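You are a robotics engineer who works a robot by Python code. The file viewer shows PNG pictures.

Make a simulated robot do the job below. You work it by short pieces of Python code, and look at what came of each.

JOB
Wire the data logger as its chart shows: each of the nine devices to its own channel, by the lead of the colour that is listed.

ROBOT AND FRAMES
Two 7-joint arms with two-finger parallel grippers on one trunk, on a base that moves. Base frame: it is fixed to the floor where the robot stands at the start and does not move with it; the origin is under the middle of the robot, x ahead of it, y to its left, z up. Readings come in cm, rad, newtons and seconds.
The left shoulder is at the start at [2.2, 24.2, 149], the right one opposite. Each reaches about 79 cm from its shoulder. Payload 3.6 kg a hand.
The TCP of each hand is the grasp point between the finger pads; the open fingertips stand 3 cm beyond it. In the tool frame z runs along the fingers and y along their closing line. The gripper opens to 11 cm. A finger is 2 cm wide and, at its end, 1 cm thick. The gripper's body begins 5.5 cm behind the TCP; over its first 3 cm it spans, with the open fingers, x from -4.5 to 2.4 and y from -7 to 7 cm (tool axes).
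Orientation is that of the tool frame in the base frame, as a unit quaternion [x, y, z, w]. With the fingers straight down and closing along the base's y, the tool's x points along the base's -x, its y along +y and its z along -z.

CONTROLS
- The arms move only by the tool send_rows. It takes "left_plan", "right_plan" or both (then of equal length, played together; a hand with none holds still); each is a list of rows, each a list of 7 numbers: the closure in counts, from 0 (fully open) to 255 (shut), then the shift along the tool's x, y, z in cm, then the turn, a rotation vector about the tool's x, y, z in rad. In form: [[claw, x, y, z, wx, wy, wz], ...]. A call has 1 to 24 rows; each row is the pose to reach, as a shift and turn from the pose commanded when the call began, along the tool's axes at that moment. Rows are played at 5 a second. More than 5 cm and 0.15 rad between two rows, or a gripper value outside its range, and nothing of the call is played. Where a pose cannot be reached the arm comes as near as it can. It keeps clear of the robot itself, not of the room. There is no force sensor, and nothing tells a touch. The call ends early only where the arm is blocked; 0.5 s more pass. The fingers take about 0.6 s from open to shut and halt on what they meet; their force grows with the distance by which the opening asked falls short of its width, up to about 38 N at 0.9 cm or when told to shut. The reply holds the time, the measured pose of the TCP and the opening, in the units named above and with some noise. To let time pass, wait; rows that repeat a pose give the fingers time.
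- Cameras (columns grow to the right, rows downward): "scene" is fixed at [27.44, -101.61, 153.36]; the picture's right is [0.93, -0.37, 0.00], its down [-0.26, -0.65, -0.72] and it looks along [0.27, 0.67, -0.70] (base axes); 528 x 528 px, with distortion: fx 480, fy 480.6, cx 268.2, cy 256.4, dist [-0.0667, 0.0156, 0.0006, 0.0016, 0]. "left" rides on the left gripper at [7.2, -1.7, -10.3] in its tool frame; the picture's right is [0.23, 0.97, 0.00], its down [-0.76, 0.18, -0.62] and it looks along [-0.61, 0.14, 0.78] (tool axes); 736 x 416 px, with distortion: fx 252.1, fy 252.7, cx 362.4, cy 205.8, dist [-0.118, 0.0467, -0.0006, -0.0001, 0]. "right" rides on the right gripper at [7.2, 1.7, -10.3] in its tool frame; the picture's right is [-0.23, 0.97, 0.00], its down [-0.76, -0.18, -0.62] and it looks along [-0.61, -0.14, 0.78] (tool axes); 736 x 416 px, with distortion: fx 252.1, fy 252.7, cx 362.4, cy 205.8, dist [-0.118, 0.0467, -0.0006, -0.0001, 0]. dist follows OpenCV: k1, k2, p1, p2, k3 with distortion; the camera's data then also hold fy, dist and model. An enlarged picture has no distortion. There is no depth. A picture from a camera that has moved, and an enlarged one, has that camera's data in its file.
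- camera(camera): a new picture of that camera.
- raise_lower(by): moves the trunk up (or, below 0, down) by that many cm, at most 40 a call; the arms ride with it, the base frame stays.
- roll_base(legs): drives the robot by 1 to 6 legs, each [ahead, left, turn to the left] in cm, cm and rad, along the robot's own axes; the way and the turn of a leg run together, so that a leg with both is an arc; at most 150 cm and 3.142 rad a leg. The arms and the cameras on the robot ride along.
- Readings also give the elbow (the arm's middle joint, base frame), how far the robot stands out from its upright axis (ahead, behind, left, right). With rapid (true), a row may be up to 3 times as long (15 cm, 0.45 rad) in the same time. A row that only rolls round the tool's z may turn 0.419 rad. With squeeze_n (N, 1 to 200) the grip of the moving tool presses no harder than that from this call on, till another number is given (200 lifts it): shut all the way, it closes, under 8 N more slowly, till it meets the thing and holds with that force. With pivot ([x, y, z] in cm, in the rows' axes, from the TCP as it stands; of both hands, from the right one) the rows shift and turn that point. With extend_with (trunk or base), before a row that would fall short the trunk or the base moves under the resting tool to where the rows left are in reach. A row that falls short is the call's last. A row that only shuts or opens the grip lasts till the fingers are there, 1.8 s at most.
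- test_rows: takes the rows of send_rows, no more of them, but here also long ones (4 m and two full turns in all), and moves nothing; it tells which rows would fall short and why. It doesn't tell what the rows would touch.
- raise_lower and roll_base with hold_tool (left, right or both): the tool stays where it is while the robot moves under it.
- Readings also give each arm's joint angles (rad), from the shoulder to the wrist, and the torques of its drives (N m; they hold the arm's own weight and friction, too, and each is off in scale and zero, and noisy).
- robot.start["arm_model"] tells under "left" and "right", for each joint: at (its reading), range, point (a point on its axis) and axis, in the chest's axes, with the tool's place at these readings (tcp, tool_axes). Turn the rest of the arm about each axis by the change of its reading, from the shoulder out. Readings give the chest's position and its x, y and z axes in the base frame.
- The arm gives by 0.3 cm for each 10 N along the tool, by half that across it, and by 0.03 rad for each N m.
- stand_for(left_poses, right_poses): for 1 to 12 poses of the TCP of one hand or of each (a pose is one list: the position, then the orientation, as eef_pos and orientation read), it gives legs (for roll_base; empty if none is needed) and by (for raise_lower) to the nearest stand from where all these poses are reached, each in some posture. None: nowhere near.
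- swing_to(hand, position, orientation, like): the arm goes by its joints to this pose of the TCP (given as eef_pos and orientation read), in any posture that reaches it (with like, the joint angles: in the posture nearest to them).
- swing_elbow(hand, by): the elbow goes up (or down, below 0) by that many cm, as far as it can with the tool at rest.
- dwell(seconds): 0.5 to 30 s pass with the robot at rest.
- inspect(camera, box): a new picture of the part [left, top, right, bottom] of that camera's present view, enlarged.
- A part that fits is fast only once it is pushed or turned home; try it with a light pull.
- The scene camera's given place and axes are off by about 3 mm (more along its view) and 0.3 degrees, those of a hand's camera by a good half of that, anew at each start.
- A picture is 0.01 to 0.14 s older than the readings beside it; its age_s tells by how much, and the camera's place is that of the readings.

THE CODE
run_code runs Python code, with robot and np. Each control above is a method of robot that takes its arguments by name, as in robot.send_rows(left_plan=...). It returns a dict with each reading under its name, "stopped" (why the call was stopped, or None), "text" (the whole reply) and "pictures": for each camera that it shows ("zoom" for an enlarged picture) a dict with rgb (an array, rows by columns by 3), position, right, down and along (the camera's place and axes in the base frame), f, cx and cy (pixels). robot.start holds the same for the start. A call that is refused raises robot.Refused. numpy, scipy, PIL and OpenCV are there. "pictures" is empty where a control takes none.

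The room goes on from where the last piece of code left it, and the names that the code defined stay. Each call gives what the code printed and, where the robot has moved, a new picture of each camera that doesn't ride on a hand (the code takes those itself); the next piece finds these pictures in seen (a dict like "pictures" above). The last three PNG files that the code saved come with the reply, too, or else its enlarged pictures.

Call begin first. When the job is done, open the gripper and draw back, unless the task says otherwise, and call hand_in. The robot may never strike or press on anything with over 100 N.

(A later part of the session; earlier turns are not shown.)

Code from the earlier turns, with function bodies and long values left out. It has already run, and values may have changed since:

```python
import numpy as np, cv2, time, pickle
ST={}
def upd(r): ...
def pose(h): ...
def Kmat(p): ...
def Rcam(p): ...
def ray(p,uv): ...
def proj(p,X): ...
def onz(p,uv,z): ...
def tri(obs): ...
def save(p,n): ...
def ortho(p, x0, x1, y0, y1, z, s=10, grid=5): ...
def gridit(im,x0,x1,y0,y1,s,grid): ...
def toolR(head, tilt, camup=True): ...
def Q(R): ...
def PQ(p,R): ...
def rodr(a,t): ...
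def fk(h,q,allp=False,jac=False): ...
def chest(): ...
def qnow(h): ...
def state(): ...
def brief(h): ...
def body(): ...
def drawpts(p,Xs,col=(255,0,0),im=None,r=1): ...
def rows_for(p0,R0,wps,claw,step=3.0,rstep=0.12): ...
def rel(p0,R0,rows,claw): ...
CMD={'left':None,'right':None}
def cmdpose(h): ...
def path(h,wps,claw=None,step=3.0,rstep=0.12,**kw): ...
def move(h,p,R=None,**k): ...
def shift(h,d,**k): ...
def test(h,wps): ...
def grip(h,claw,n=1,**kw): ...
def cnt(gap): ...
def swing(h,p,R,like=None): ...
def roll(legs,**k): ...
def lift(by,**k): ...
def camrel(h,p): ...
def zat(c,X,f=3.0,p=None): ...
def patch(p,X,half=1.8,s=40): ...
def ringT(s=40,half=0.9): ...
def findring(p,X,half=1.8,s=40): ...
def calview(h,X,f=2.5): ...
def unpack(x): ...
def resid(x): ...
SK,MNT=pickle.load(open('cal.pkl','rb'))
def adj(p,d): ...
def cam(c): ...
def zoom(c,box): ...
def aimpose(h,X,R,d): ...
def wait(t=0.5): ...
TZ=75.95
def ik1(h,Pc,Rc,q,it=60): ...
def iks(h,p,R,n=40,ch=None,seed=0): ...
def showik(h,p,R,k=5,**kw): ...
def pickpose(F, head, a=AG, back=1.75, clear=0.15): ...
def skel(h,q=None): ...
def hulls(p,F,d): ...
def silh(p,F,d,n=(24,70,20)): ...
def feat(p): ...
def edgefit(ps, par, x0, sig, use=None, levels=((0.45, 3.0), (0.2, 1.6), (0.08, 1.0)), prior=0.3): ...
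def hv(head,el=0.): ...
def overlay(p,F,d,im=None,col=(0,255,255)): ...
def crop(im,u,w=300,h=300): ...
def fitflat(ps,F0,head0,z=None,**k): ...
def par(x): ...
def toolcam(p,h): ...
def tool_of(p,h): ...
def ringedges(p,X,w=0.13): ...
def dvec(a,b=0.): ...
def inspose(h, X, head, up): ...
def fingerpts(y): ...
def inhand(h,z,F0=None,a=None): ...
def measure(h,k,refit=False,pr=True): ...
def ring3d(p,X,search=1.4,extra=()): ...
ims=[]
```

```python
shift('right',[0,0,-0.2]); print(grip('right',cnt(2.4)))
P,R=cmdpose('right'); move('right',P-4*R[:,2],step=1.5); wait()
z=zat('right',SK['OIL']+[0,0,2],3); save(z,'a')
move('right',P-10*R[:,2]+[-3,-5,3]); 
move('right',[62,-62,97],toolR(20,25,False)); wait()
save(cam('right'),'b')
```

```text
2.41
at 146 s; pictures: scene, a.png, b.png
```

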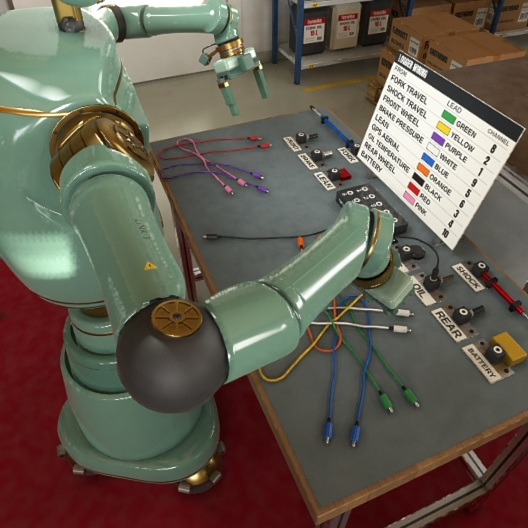

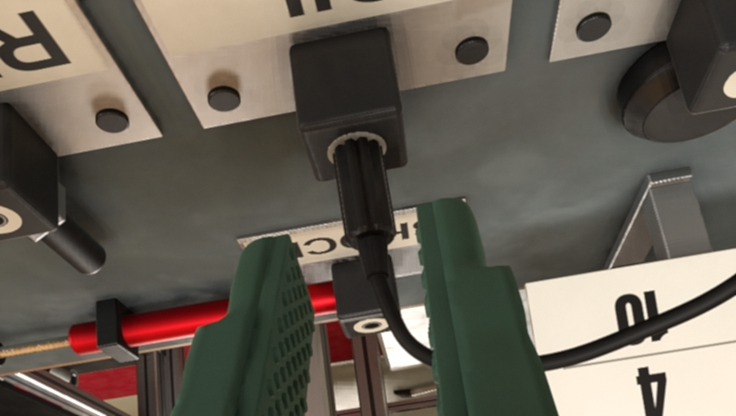

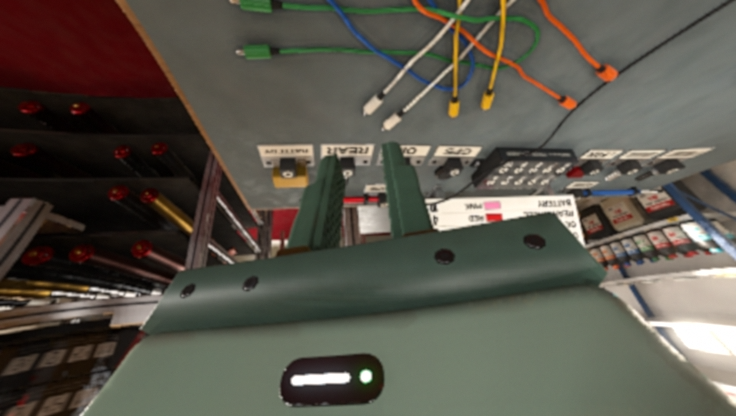

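```python
lib13=r'''
def gripmask(p,h):
    # pixels hidden by the hand's own body and fingers
    pt=toolcam(p,h); H,W=p['rgb'].shape[:2]; m=np.zeros((H,W),np.uint8); g=ST[h+'_finger_gap']/2
    def box(x0,x1,y0,y1,z0,z1):
        P=np.array([[x,y,z] for x in(x0,x1) for y in np.linspace(y0,y1,9) for z in(z0,z1)])
        cv2.fillConvexPoly(m,cv2.convexHull(np.clip(proj(pt,P),-9000,9000).astype(np.int32)),1)
    box(-4.5,2.6,-7.2,7.2,-5.4,-7.5); box(-4.5,2.6,-7.2,7.2,-7.5,-9)
    for s in(1,-1): box(-1.1,1.1,s*(g-.1),s*(g+1.9),3.1,-5.5)
    for c in range(W):
        r=np.where(m[:,c])[0]
        if len(r) and (p['cy']<r[-1]): m[r[-1]:,c]=1
    return m
def mosaic(items,x0,x1,y0,y1,z=76.3,s=10,grid=5):
    xs=np.arange(x1,x0,-1/s); ys=np.arange(y1,y0,-1/s); Y,X=np.meshgrid(ys,xs); P=np.stack([X.ravel(),Y.ravel(),np.full(X.size,z)],1)
    best=np.zeros(X.shape); out=np.zeros(X.shape+(3,),np.uint8)
    for p,m in items:
        c=(P-p['position'])@Rcam(p).T; uv=proj(p,P).astype(np.float32); uv[(c[:,2]<=0)|((c[:,0]**2+c[:,1]**2)>4*c[:,2]**2)]=-10
        u,v=uv[:,0].reshape(X.shape),uv[:,1].reshape(X.shape)
        ok=cv2.remap((1-m).astype(np.uint8),u,v,cv2.INTER_NEAREST)
        D=np.linalg.norm(c,axis=1); w=(p['f']/D*((p['position'][2]-z)/D)**2).reshape(X.shape)*ok
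        im=cv2.remap(p['rgb'],u,v,cv2.INTER_CUBIC); k=w>best; out[k]=im[k]; best[k]=w[k]
    return gridit(out,x0,x1,y0,y1,s,grid) if grid else out
def shots(h):
    o=[]
    for b in ([0,0,736,416],[0,0,368,208],[184,0,552,208],[368,0,736,208]):
        p=zoom(h,b) if b[2]-b[0]<700 else cam(h); o.append((p,gripmask(p,h)))
    return o
'''
open('lib13.py','w').write(lib13); exec(lib13)
for h,P in (('left',[70,2,112]),('right',[70,-48,112])):
    print(test(h,[(P,toolR(0,-12,False))]))
```

```text
every row is in reach
every row is in reach
at 146 s; pictures: scene
```

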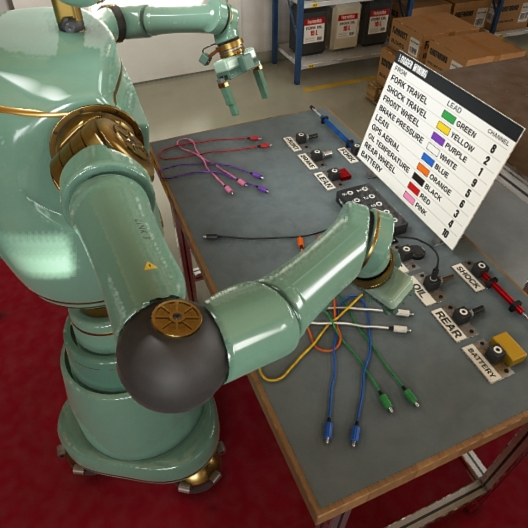

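```python
def survey(hands=('left','right'),ys={'left':0,'right':-48},z=110,xs=(58,74),box=(40,104,-84,32),s=10):
    it=[]
    for h in hands:
        for x in xs:
            move(h,[x,ys[h],z],toolR(0,-8,False),claw=0,step=4.5,rstep=0.14); wait(); it+=shots(h)
    return it,mosaic(it,*box,s=s)
it,im=survey(); save(im,'a'); brief('left'); brief('right')
```

```text
left p [ 74.02   0.13 110.2 ] z [-0.14  -0.002 -0.99 ] x [-0.99  0.    0.14] gap 11.0 q [ 1.808  0.611 -1.412  1.368  2.637 -2.428  1.731] elbow [54.52, 17.77, 121.87]
right p [ 74.12 -47.94 110.01] z [-0.138  0.002 -0.99 ] x [-0.99  -0.     0.138] gap 11.0 q [ 1.81   0.675 -1.419  1.353  2.627 -2.436  1.644] elbow [53.11, -63.34, 121.93]
at 156 s; pictures: scene, a.png
```

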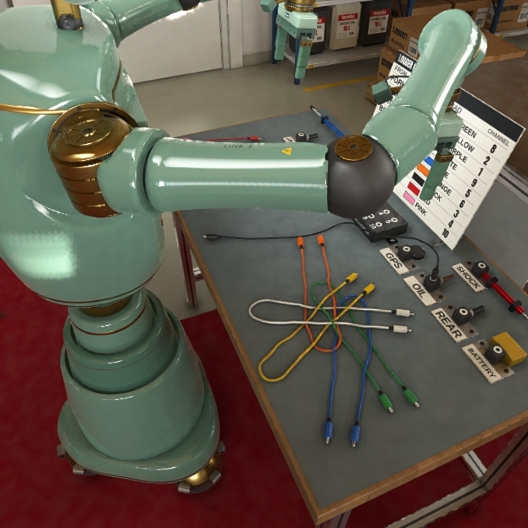

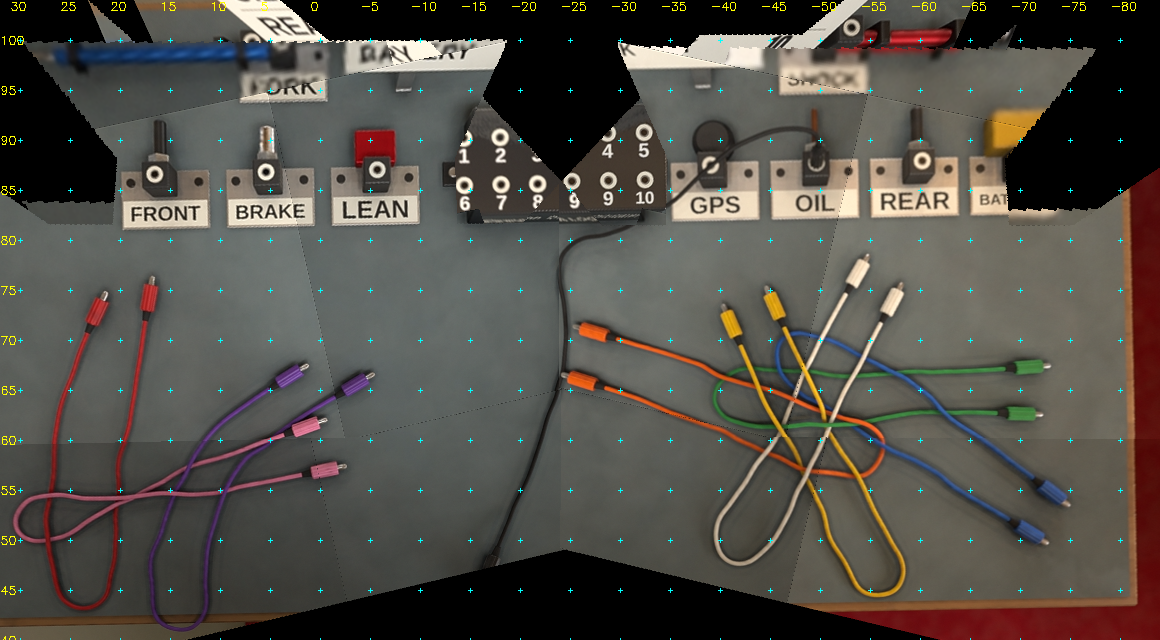

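```python
lib14=r'''
def vR(psi): return toolR(psi,0,False)
def yawpath(p0,p1,a0,a1,t0=0,t1=0):
    n=max(1,int(np.ceil(abs(a1-a0)/45.))); p0=np.array(p0,float); p1=np.array(p1,float)
    return [(p0+(p1-p0)*i/n,toolR(a0+(a1-a0)*i/n,t0+(t1-t0)*i/n,False)) for i in range(1,n+1)]
def local(h,X,half=6,f=2.5,z=None,s=40):
    zz=zat(h,X,f); return zz,ortho(zz,X[0]-half,X[0]+half,X[1]-half,X[1]+half,X[2] if z is None else z,s=s,grid=1 if half<7 else 2)
def look(box=(40,104,-84,32),s=10,hands=(),z=76.3):
    it=[]
    for b in ([150,90,340,280],[290,110,480,300],[180,230,380,430],[330,220,528,420],[250,330,450,528]):
        p=zoom('scene',b); it.append((p,np.zeros(p['rgb'].shape[:2],np.uint8)))
    for h in hands: it+=shots(h)
    return mosaic(it,*box,s=s,z=z)
'''
open('lib14.py','w').write(lib14); exec(lib14)
X=np.array([51.5,-39.7,76.17])
wps=[([60,-42,98],vR(0)),(X+[0,0,8],vR(-10))]
print(test('right',wps+[(X+[0,0,2.8],vR(-10)),([49,-25,80],vR(-40)),([49,-12,80],vR(-60))]))
path('right',wps,claw=cnt(3)); wait(); brief('right')
zz,im=local('right',X); save(im,'a')
```

```text
right hand would fall short: row 8, 9 (row 8: the arm would meet the robot's body; short by 0.4 cm and 0.017 rad; the last pose is in reach with the trunk moved by -5.0 cm; with extend_with the robot looks for a place from which the rows are in reach)
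right p [ 51.59 -39.81  84.19] z [ 0.002 -0.002 -1.   ] x [-0.985  0.175 -0.002] gap 3.05 q [ 1.077  0.859 -1.501  2.306  1.576 -1.868  2.206] elbow [45.28, -67.82, 105.57]
at 159 s; pictures: scene, a.png
```

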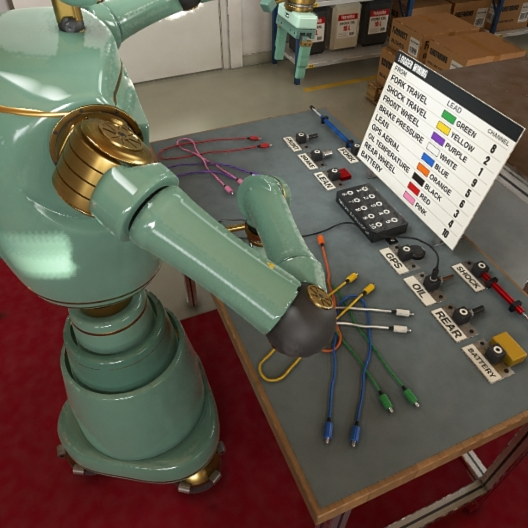

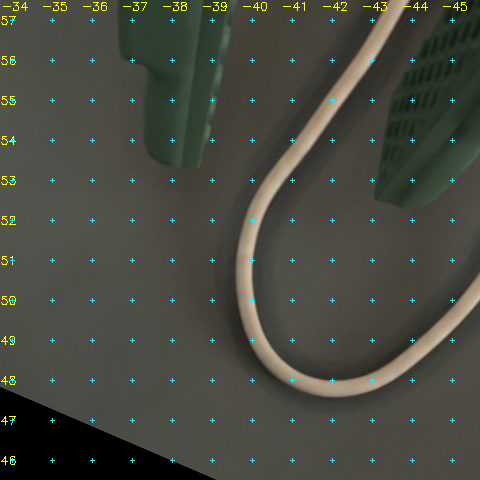

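```python
lib15=r'''
def pinch(h,xy,psi,gap=2.4,z=None):
    z=TZ+3.02 if z is None else z
    R=vR(psi)
    if not path(h,[([xy[0],xy[1],z+3],R)],claw=cnt(gap)): return False
    move(h,[xy[0],xy[1],z],R,step=1.0); wait(); print('at',pose(h)[0])
    g=grip(h,255); print('gap',g); return g
'''
open('lib15.py','w').write(lib15); exec(lib15)
pinch('right',(53.5,-40.85),-34)
shift('right',[0,0,1.0])
wps=[([50,-34,80],vR(-34)),([51,-22,80],vR(-45))]
print(test('right',wps)); path('right',wps,step=1.5); wait(); brief('right')
save(cam('right'),'a')
```

```text
at [ 53.56 -40.87  79.04]
gap 0.27
every row is in reach
right p [ 51.14 -22.02  79.97] z [-0.003 -0.001 -1.   ] x [-0.71   0.704  0.001] gap 0.27 q [ 0.475  0.093 -1.025  1.913  1.452 -2.632  3.012] elbow [38.58, -46.56, 89.56]
at 168 s; pictures: scene, a.png
```

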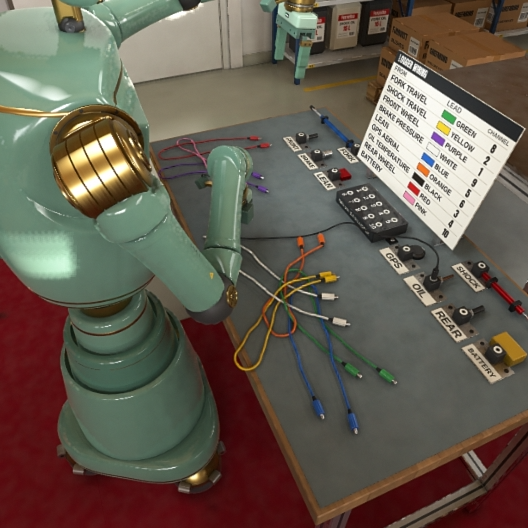

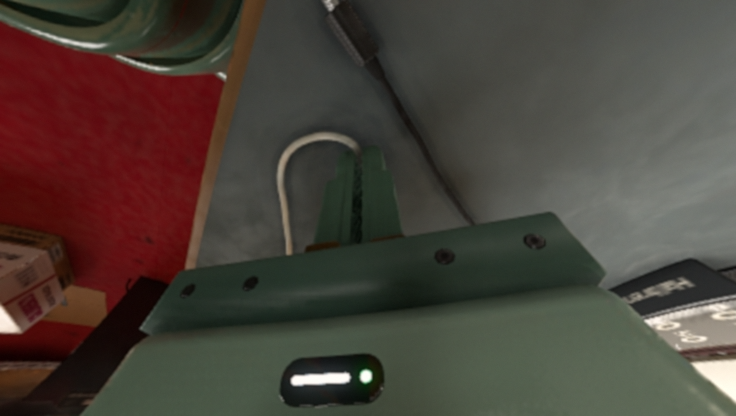

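```python
z=zoom('scene',[220,225,400,405]); save(z,'a'); z2=zoom('scene',[255,250,345,340]); save(z2,'b')
```

```text
at 168 s; pictures: a.png, b.png
```

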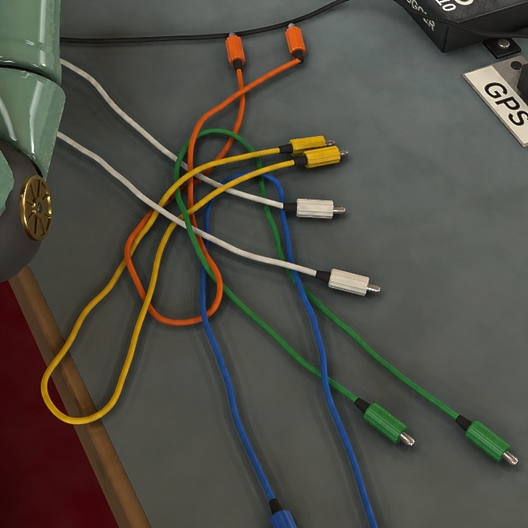

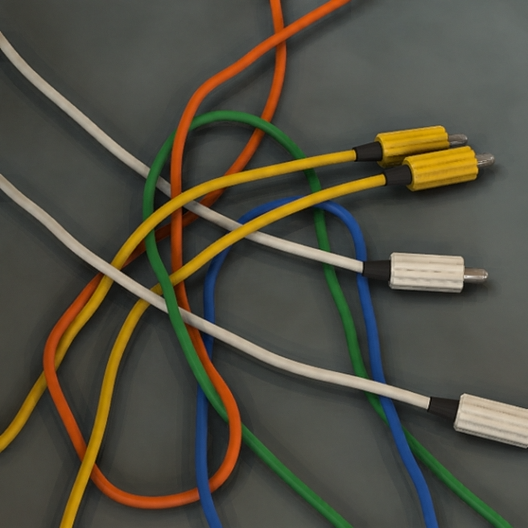

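```python
z2=zoom('scene',[268,272,312,316]); save(z2,'a'); save(look(box=(38,92,-80,-10),s=12),'b')
```

```text
at 168 s; pictures: a.png, b.png
```

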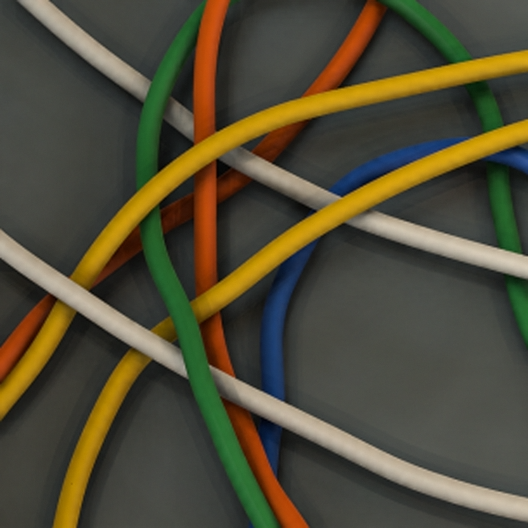

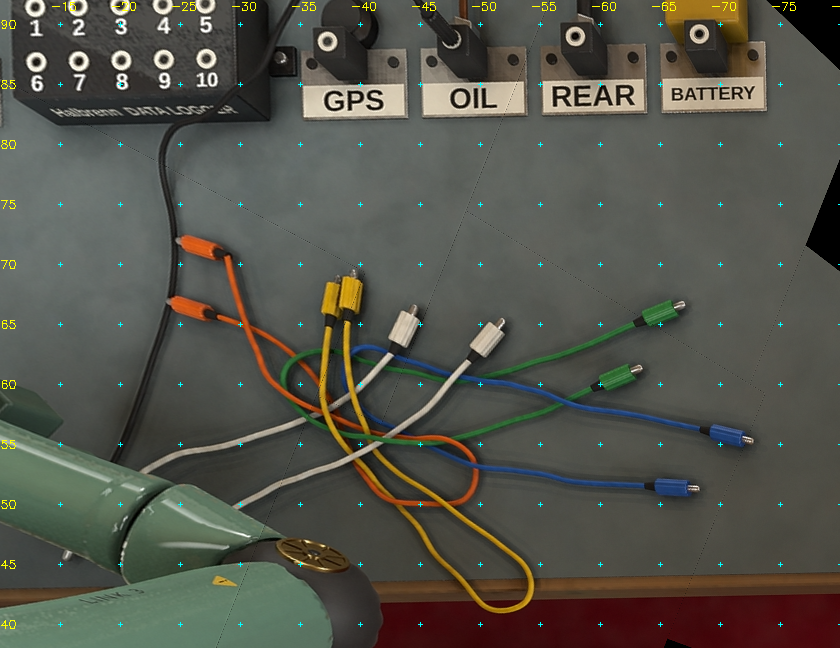

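```python
wps=[([53,-22,84],vR(-35)),([60,-19,85],vR(-35))]
print(test('right',wps)); path('right',wps,step=1.5); 
roll([[0,12,0]]); brief('right')
save(look(box=(38,92,-80,10),s=10),'b')
```

```text
right hand would fall short: row 1 (row 1: joint 6, 7 at its end (1 is at the shoulder); short by 2.9 cm and 0.105 rad; another posture of the arm reaches the last pose; with extend_with the robot looks for a place from which the rows are in reach)
STOP None err [-8.27 -3.04 -3.7 ] 0.11
time: 169.0
left_eef_pos: [74.0, 0.14, 110.21]
left_orientation: [0.0, 0.998, -0.001, -0.07]
left_finger_gap: 11.0
left_joint angles: [1.822, 0.613, -1.415, 1.37, 2.653, -2.433, 1.738]
left_joint torques: [20.13, 0.82, 4.86, -0.05, 0.01, 0.0, 0.0]
left_elbow: [54.37, 17.72, 122.22]
right_eef_pos: [5
base [20.17, -9.46, -0.004] chest [25.48, -9.6, 119.23] [0.1459, -0.0001, 0.9893] travel [-30.2, 46.1] t 170.6
right p [51.97 -9.9  81.3 ] z [ 0.003  0.001 -1.   ] x [-0.749  0.662 -0.001] gap 0.27 q [ 0.389  0.005 -0.901  1.927  1.517 -2.862  3.005] elbow [36.41, -31.82, 88.78]
at 171 s; pictures: scene, b.png
```

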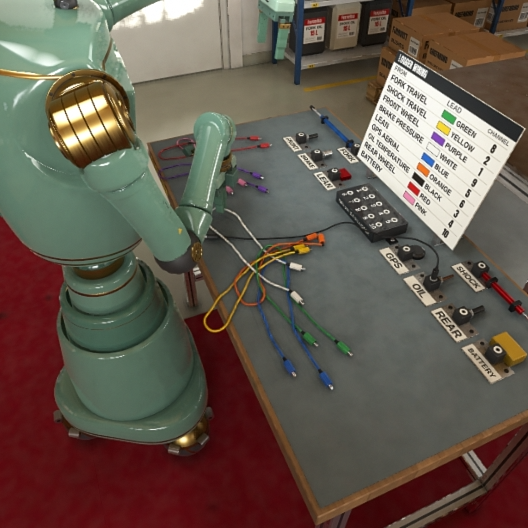

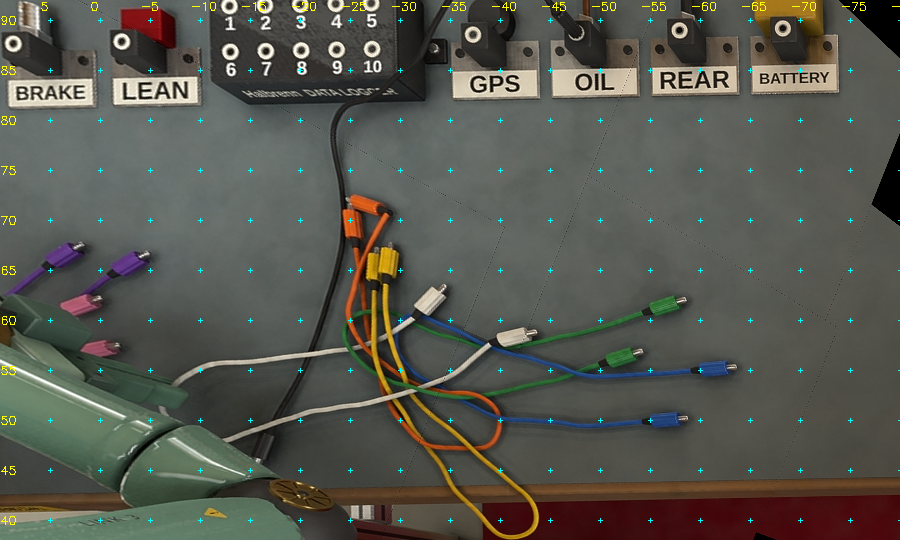

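```python
r=upd(robot.swing_elbow(hand='right',by=14)); CMD['right']=None; brief('right')
P,R=cmdpose('right'); move('right',[P[0],P[1],79.4],R,step=1); grip('right',cnt(3))
ok=move('right',[P[0],P[1],88],R); print(ok); brief('right')
if ok: ok=path('right',[([60,-25,96],vR(0)),([62,-34,98],vR(0))]); brief('right')
if ok: roll([[-7,-15,0]])
wait(); it=shots('right'); save(mosaic(it,38,84,-70,0,s=14),'a')
```

```text
right p [ 51.87 -10.09  81.48] z [ 0.004  0.005 -1.   ] x [-0.749  0.662  0.   ] gap 0.27 q [ 0.394  0.005 -0.902  1.929  1.538 -2.878  3.026] elbow [36.69, -31.82, 88.61]
True
right p [51.8  -9.9  88.01] z [ 0.001  0.004 -1.   ] x [-0.749  0.662  0.001] gap 3.09 q [ 1.953  0.003 -2.194  2.042  1.791 -1.066  2.991] elbow [58.0, -31.88, 124.61]
right p [ 62.04 -33.87  97.85] z [-0.004  0.002 -1.   ] x [-1.     0.002  0.004] gap 3.09 q [ 2.185  0.874 -2.217  2.105  2.1   -1.407  1.508] elbow [47.19, -56.61, 126.9]
base [13.12, -24.74, -0.004] chest [18.44, -24.72, 119.46] [0.1454, -0.0013, 0.9894] travel [-30.3, 46.0] t 181.1
at 182 s; pictures: scene, a.png
```

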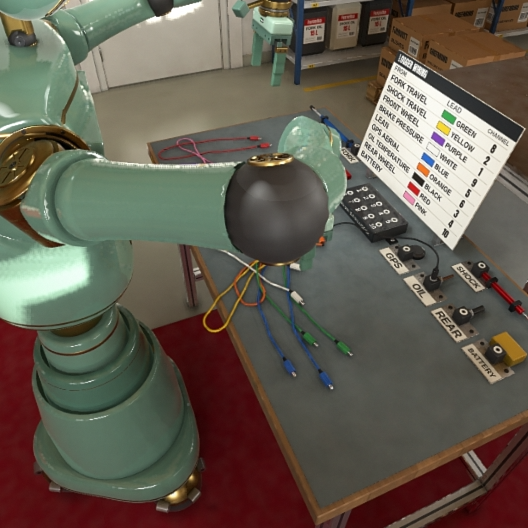

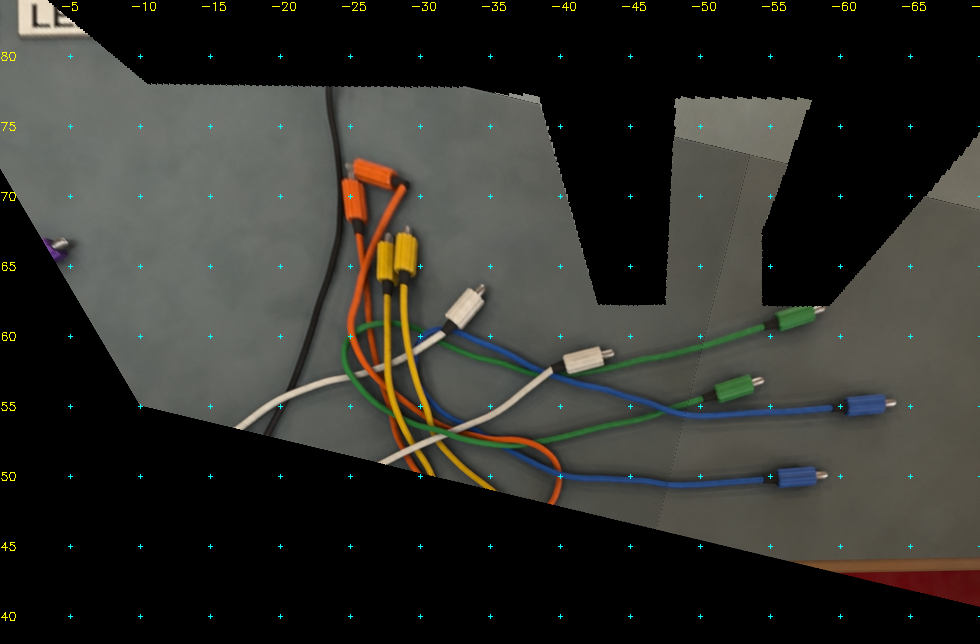

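```python
X=np.array([56,-30,76.4])
print(move('right',aimpose('right',X,vR(0),27)+[2,0,0],vR(0),claw=0)); wait(); brief('right')
z=zoom('right',[200,0,540,192]); save(ortho(z,46,68,-44,-16,76.4,s=36,grid=2),'a')
```

```text
True
right p [ 53.08 -28.75  89.89] z [-0.006  0.004 -1.   ] x [-1.     0.002  0.006] gap 10.95 q [ 1.915  0.229 -2.126  1.892  1.943 -1.208  1.929] elbow [50.84, -53.72, 123.3]
at 184 s; pictures: scene, a.png
```

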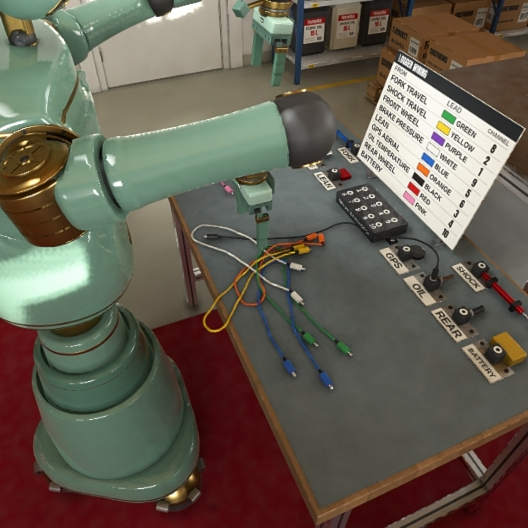

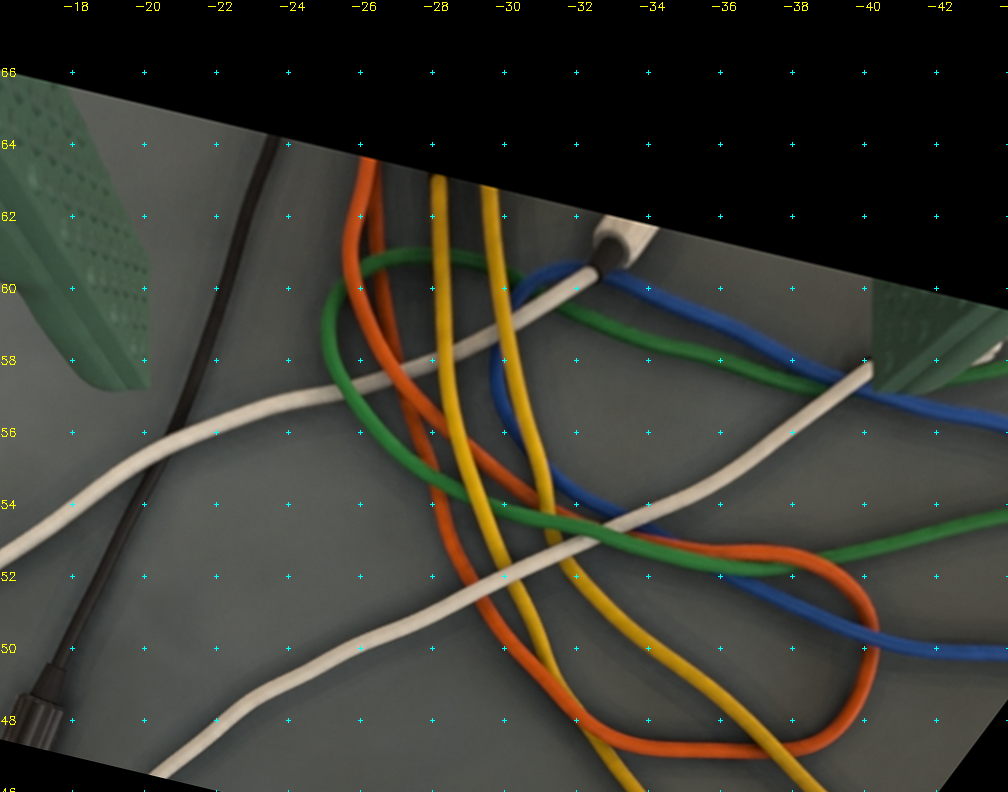

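```python
print(test('right',[([55.6,-29.1,83],vR(22)),([55.6,-29.1,79],vR(22))]))
g=pinch('right',(55.6,-29.1),22,gap=5.6,z=TZ+3.08); brief('right')
X=np.array([50,-10,76.2])
wps=[([58,0,100],vR(-30)),([52,-6,88],vR(-80))]
t=test('left',wps); print(t)
if 'every' in t:
    path('left',wps,claw=cnt(5)); wait(); brief('left')
    z=zoom('left',[150,0,570,237]); save(ortho(z,42,66,-34,2,76.2,s=26,grid=2),'a')
```

```text
every row is in reach
at [ 55.66 -29.11  79.11]
gap 0.63
right p [ 55.73 -29.29  79.09] z [ 0.002  0.002 -1.   ] x [-0.929 -0.369 -0.002] gap 0.63 q [ 1.618  0.195 -2.149  1.616  1.737 -1.15   1.424] elbow [50.83, -52.74, 114.03]
every row is in reach
left p [51.98 -5.84 88.02] z [-0.     0.003 -1.   ] x [-0.179  0.984  0.003] gap 5.02 q [ 0.913  0.768 -1.049  2.131  1.843 -2.22   0.56 ] elbow [38.37, 19.36, 102.59]
at 192 s; pictures: scene, a.png
```

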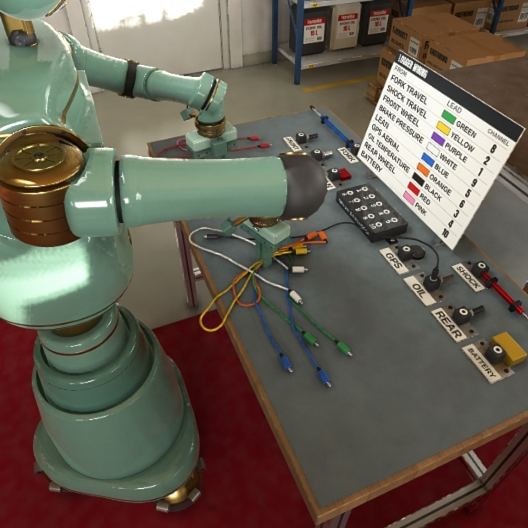

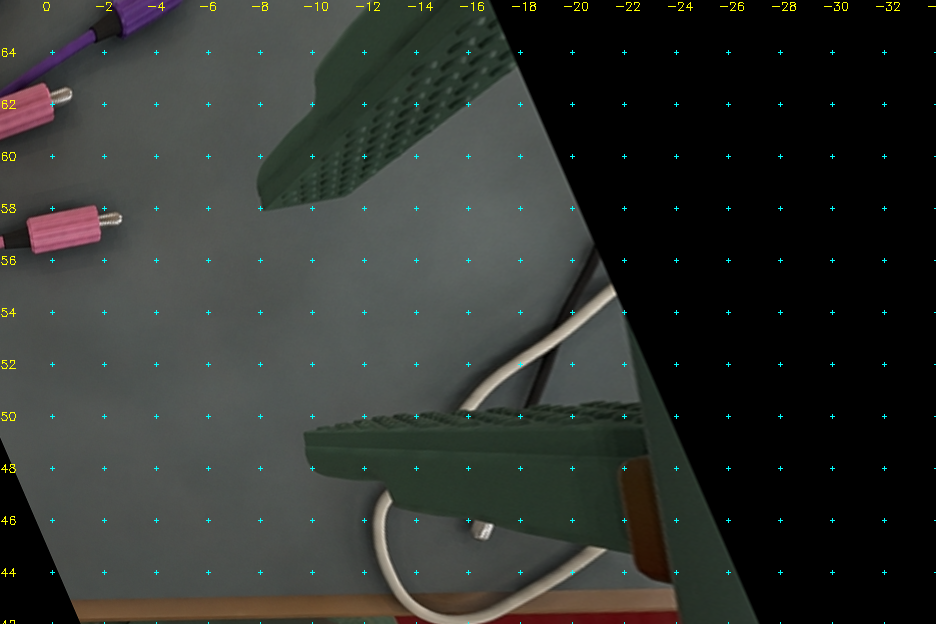

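```python
move('left',[49,-10,86],vR(-50),claw=0); wait()
z=zoom('left',[150,0,570,237]); a=ortho(z,40,58,-26,-4,76.2,s=23,grid=2)
b=zat('right',[55.6,-29.1,76.5],2.5)['rgb']
save(np.hstack([a[:414],b[:414]]),'a')
```

```text
at 194 s; pictures: scene, a.png
```

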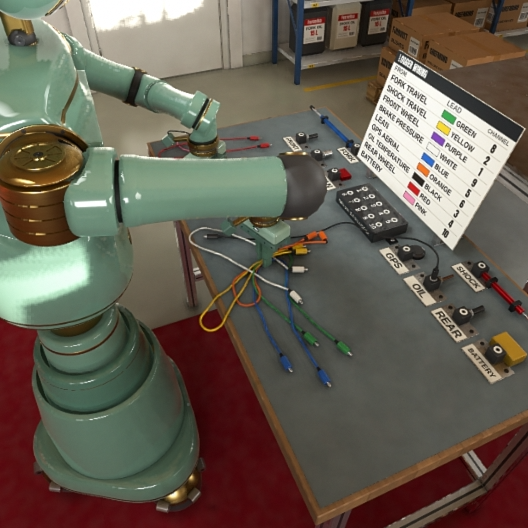

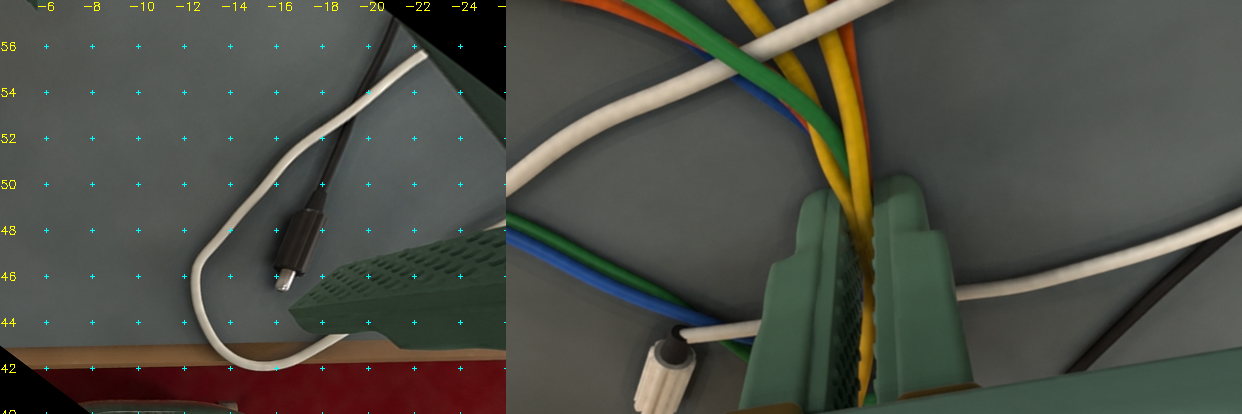

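```python
g=pinch('left',(47.5,-13.35),-42,gap=2.0)
if g and g>0.15:
    ok=path('left',[([48,-12,81],None),([52,-3,83],vR(-55)),([53,8,85],vR(-65))],step=1.5); wait(); print(ok); brief('left')
    save(cam('right'),'a')
```

```text
at [ 47.5  -13.18  79.14]
gap 0.27
True
left p [52.96  8.15 84.97] z [ 0.001  0.002 -1.   ] x [-0.425  0.905  0.001] gap 0.26 q [ 0.728  1.117 -0.892  2.025  1.696 -1.833  0.229] elbow [30.7, 26.48, 106.52]
at 203 s; pictures: scene, a.png
```

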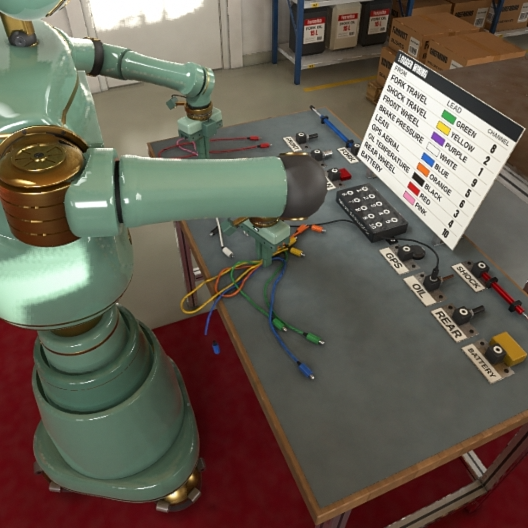

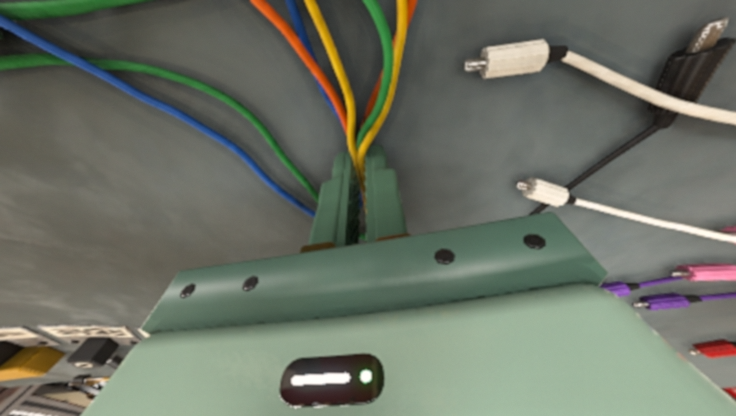

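```python
wps=[([58,-31,85],vR(22)),([66,-38,88],vR(22)),([72,-46,84],vR(22))]
t=test('right',wps); print(t)
if 'every' in t: print(path('right',wps,step=1.5))
wait(); brief('right'); save(zoom('scene',[190,220,430,460]),'a')
```

```text
every row is in reach
True
right p [ 72.12 -46.16  83.92] z [ 0.006 -0.001 -1.   ] x [-0.929 -0.369 -0.006] gap 0.62 q [ 1.62   0.429 -1.983  1.093  2.075 -1.328  0.642] elbow [49.11, -59.82, 114.54]
at 212 s; pictures: scene, a.png
```

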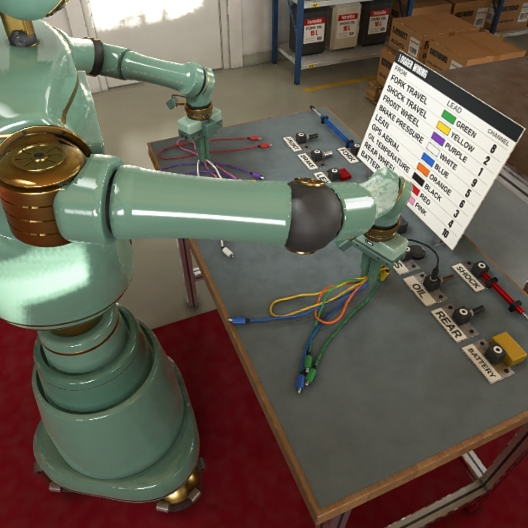

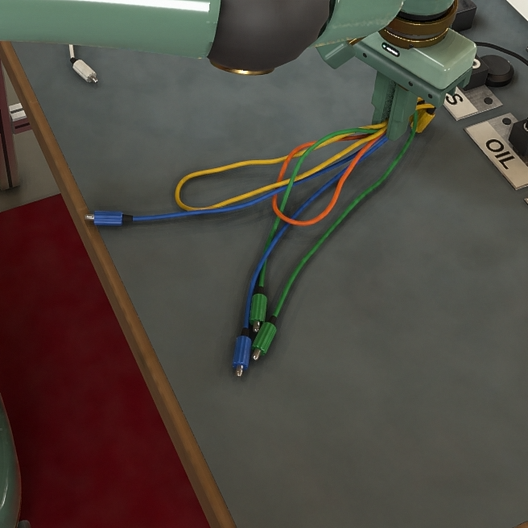

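```python
path('left',[([53,6,80.5],vR(-65))],step=1.5); grip('left',cnt(4)); path('left',[([53,6,90],None),([58,10,100],vR(-30))])
path('right',[([73,-50,82],vR(22)),([71,-53,79.6],vR(22))],step=1.5); grip('right',cnt(5)); shift('right',[0,0,8])
ok=move('right',[64,-36,98],vR(0),claw=0)
roll([[0,-17,0]]); wait(); brief('right'); brief('left')
it=shots('right'); move('right',[54,-53,98],vR(0)); wait(); it+=shots('right'); save(mosaic(it,42,86,-80,-26,s=19),'a')
```

```text
base [13.06, -41.64, -0.003] chest [18.29, -41.71, 119.28] [0.1464, 0.0005, 0.9892] travel [-30.2, 46.1] t 223.8
right p [ 64.19 -53.33  98.3 ] z [-0.002  0.    -1.   ] x [-1.     0.002  0.002] gap 10.97 q [ 2.028  0.401 -2.061  1.611  2.272 -1.431  1.492] elbow [48.96, -76.2, 126.45]
left p [ 58.    -6.86 100.38] z [ 0.001 -0.002 -1.   ] x [-0.868  0.496 -0.002] gap 4.06 q [ 1.26   1.147 -0.995  1.93   2.239 -2.22   0.991] elbow [34.66, 9.77, 113.57]
at 226 s; pictures: scene, a.png
```

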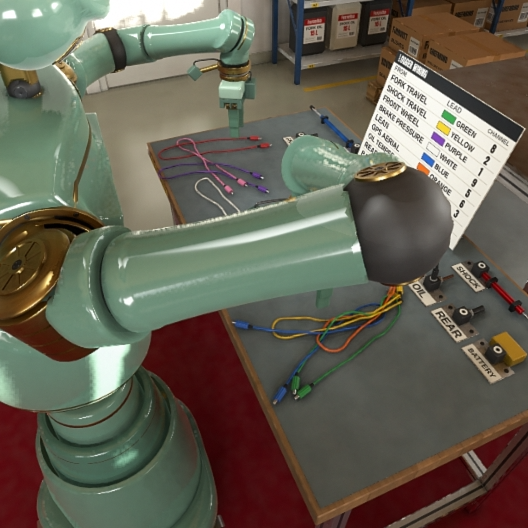

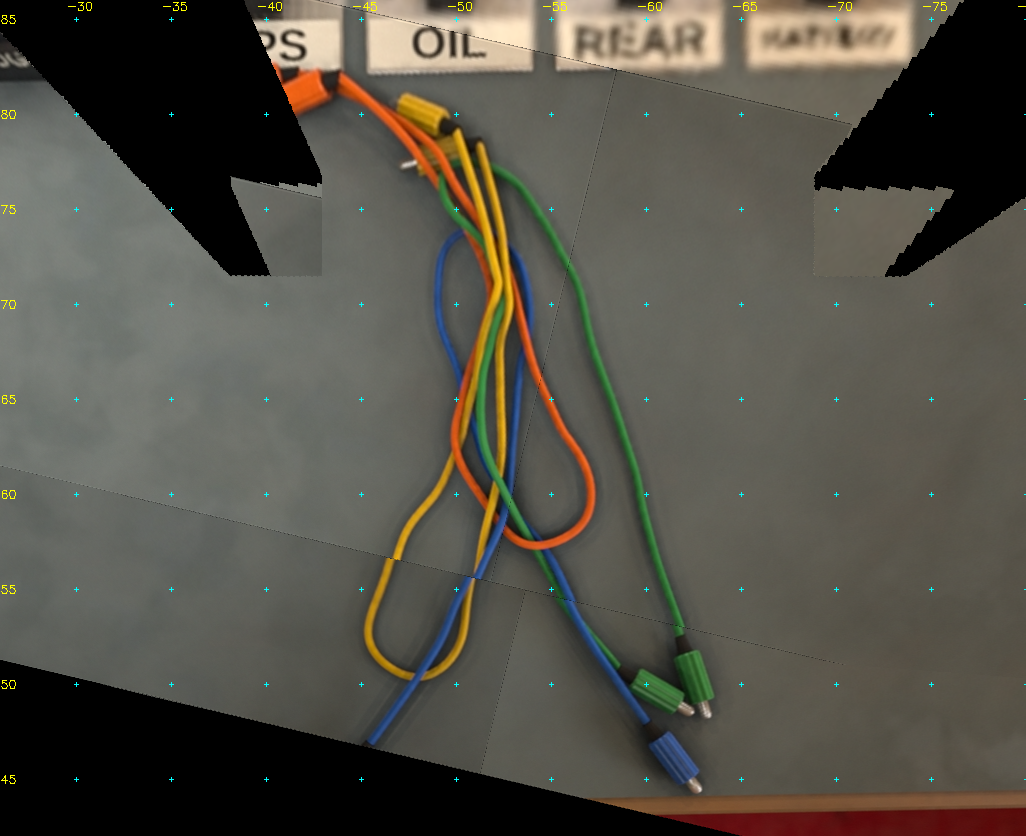

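```python
out=[]
for X in ([75,-50,76.5],[62,-52,76.5]):
    R=toolR(90,-12,False) 
    p=aimpose('right',X,R,27); t=test('right',[(p,R)])
    if 'every' not in t: print(t); continue
    move('right',p,R); wait(); z=zat('right',X,2.6); out.append(z['rgb'][::-1,::-1]); brief('right')
save(np.vstack(out),'a')
```

```text
right p [ 73.75 -51.97  90.94] z [-0.002 -0.207 -0.978] x [-0.001 -0.978  0.207] gap 10.97 q [ 1.639  0.061 -1.812  0.826  2.089 -1.791 -0.23 ] elbow [51.41, -65.24, 115.39]
right p [ 60.7  -54.12  90.79] z [-0.002 -0.207 -0.978] x [-0.003 -0.978  0.207] gap 10.97 q [ 1.763  0.38  -1.936  1.672  2.04  -1.707  0.244] elbow [50.15, -75.16, 118.88]
at 232 s; pictures: scene, a.png
```

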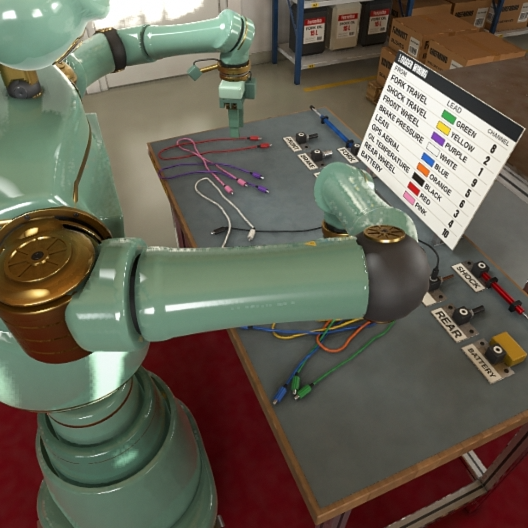

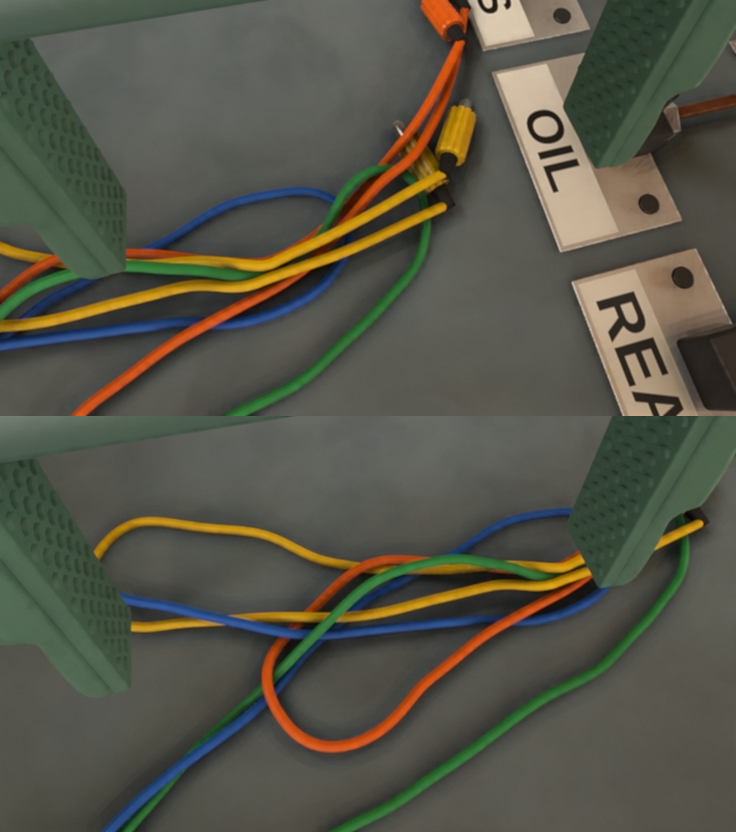

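```python
print(move('right',[58,-72,92],toolR(90,25,False)))
X=np.array([55.3,-46.3,76.2])
wps=[([58,-25,98],vR(-20)),(X+[0,0,9],vR(-20))]
t=test('left',wps+[(X+[0,0,2.8],vR(-20)),([58,-45,100],toolR(-40,20,False)),([62,-45,122],toolR(-40,60,False))]); print(t)
if 'every' in t:
    path('left',wps,claw=cnt(5)); wait(); brief('left')
    zz,im=local('left',X,f=2); save(im,'a')
```

```text
True
every row is in reach
left p [ 55.28 -46.28  85.11] z [-0.001  0.004 -1.   ] x [-0.938  0.347  0.003] gap 4.95 q [ 1.175  0.072 -1.393  1.529  1.709 -2.051  1.721] elbow [47.48, -18.28, 102.34]
at 238 s; pictures: scene, a.png
```

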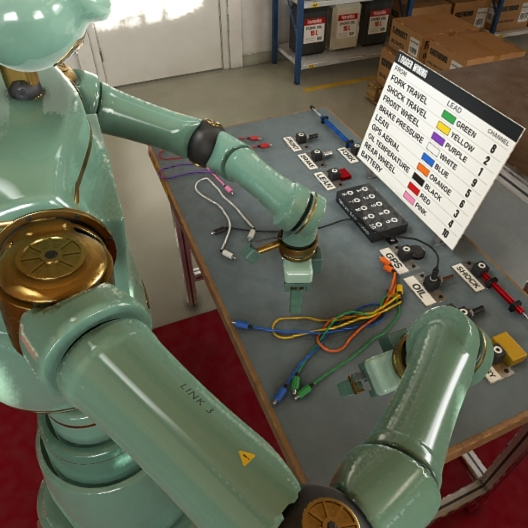

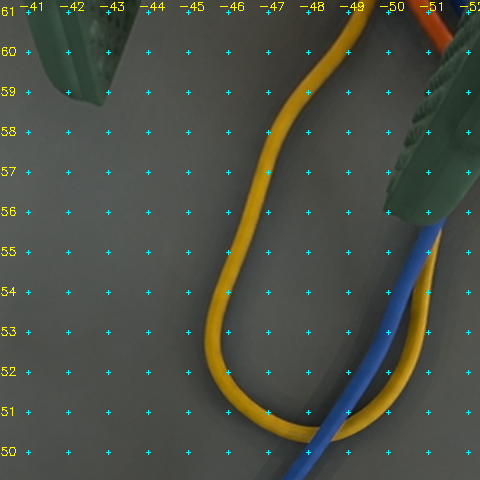

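```python
g=pinch('left',(55.3,-46.3),-20,gap=2.2)
if g and g>0.15:
    ok=path('left',[([57,-45,88],None),([59,-45,96],toolR(-30,15,False))],step=1.5); wait(); print(ok); brief('left')
    a=zoom('scene',[220,210,440,430])['rgb']; save(a,'a'); save(cam('right')['rgb'][::-1,::-1],'b')
```

```text
at [ 55.24 -46.29  79.  ]
gap 0.23
True
left p [ 59.04 -44.87  95.97] z [ 0.221 -0.127 -0.967] x [-0.837  0.484 -0.254] gap 0.25 q [ 1.302  0.18  -1.262  1.765  1.705 -2.1    1.62 ] elbow [49.22, -15.12, 106.76]
at 244 s; pictures: scene, a.png, b.png
```

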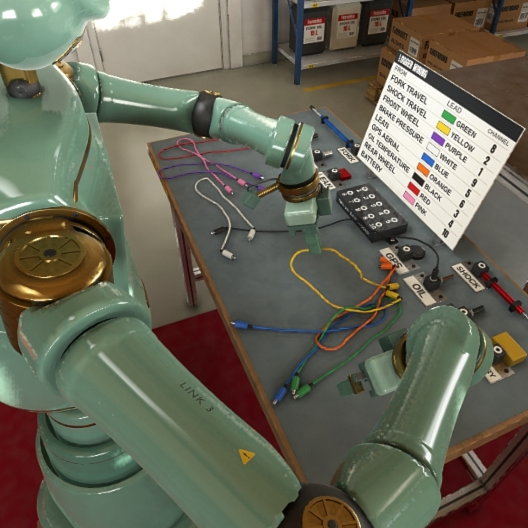

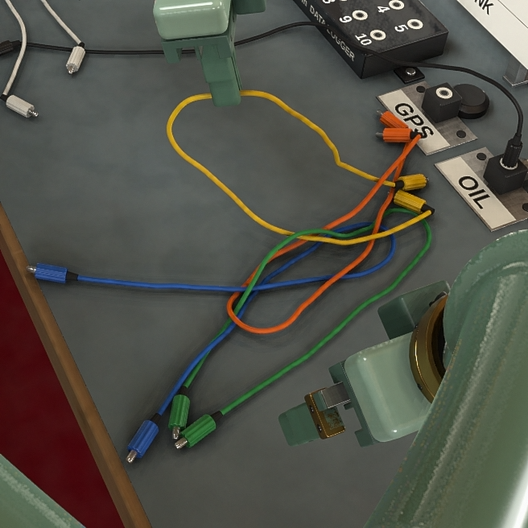

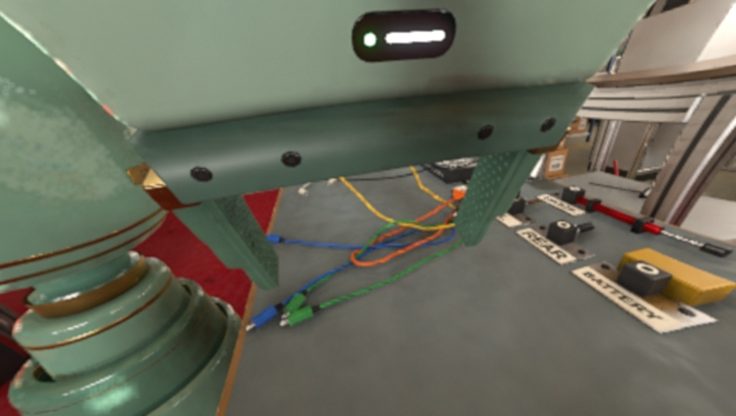

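```python
ok=path('left',[([63,-47,110],toolR(-35,35,False))],step=1.5); wait(); print(ok)
a=zoom('scene',[220,130,480,390])['rgb']
ok=ok and path('left',[([66,-48,121],toolR(-40,55,False))],step=1.5); wait(); print(ok); brief('left')
b=zoom('scene',[220,130,480,390])['rgb']; save(np.hstack([a,b]),'a')
```

```text
True
True
left p [ 65.88 -48.14 121.  ] z [ 0.624 -0.531 -0.573] x [-0.435  0.373 -0.82 ] gap 0.25 q [ 1.489  0.141 -0.876  1.826  1.393 -1.854  1.22 ] elbow [51.26, -15.51, 113.41]
at 251 s; pictures: scene, a.png
```

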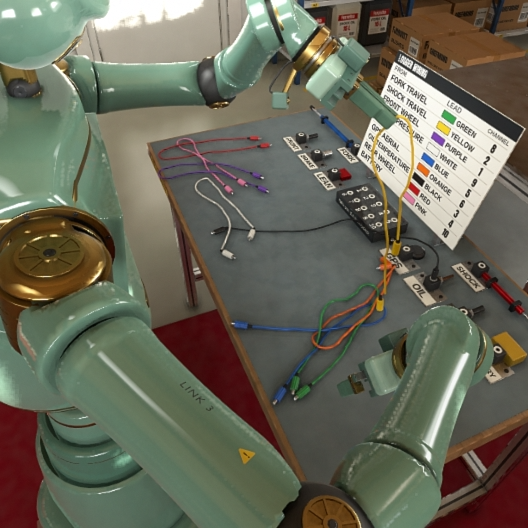

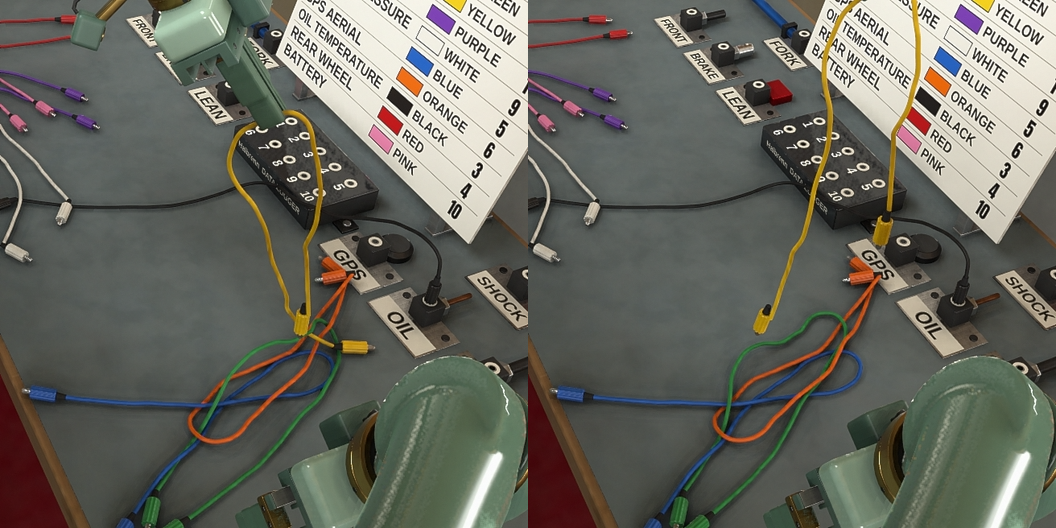

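```python
wps=[([58,-76,100],toolR(60,10,False)),([56,-80,104],toolR(0,0,False)),([54,-84,104],toolR(-60,30,False))]
t=test('right',wps); print(t)
if 'every' in t: path('right',wps); wait(); save(cam('right')['rgb'][::-1,::-1],'a'); brief('right')
```

```text
every row is in reach
right p [ 53.87 -84.02 103.9 ] z [ 0.25  -0.433 -0.866] x [-0.431  0.751 -0.499] gap 10.97 q [ 2.046  1.372 -1.899  2.269  1.85  -2.112  2.63 ] elbow [28.38, -96.16, 120.99]
at 262 s; pictures: scene, a.png
```

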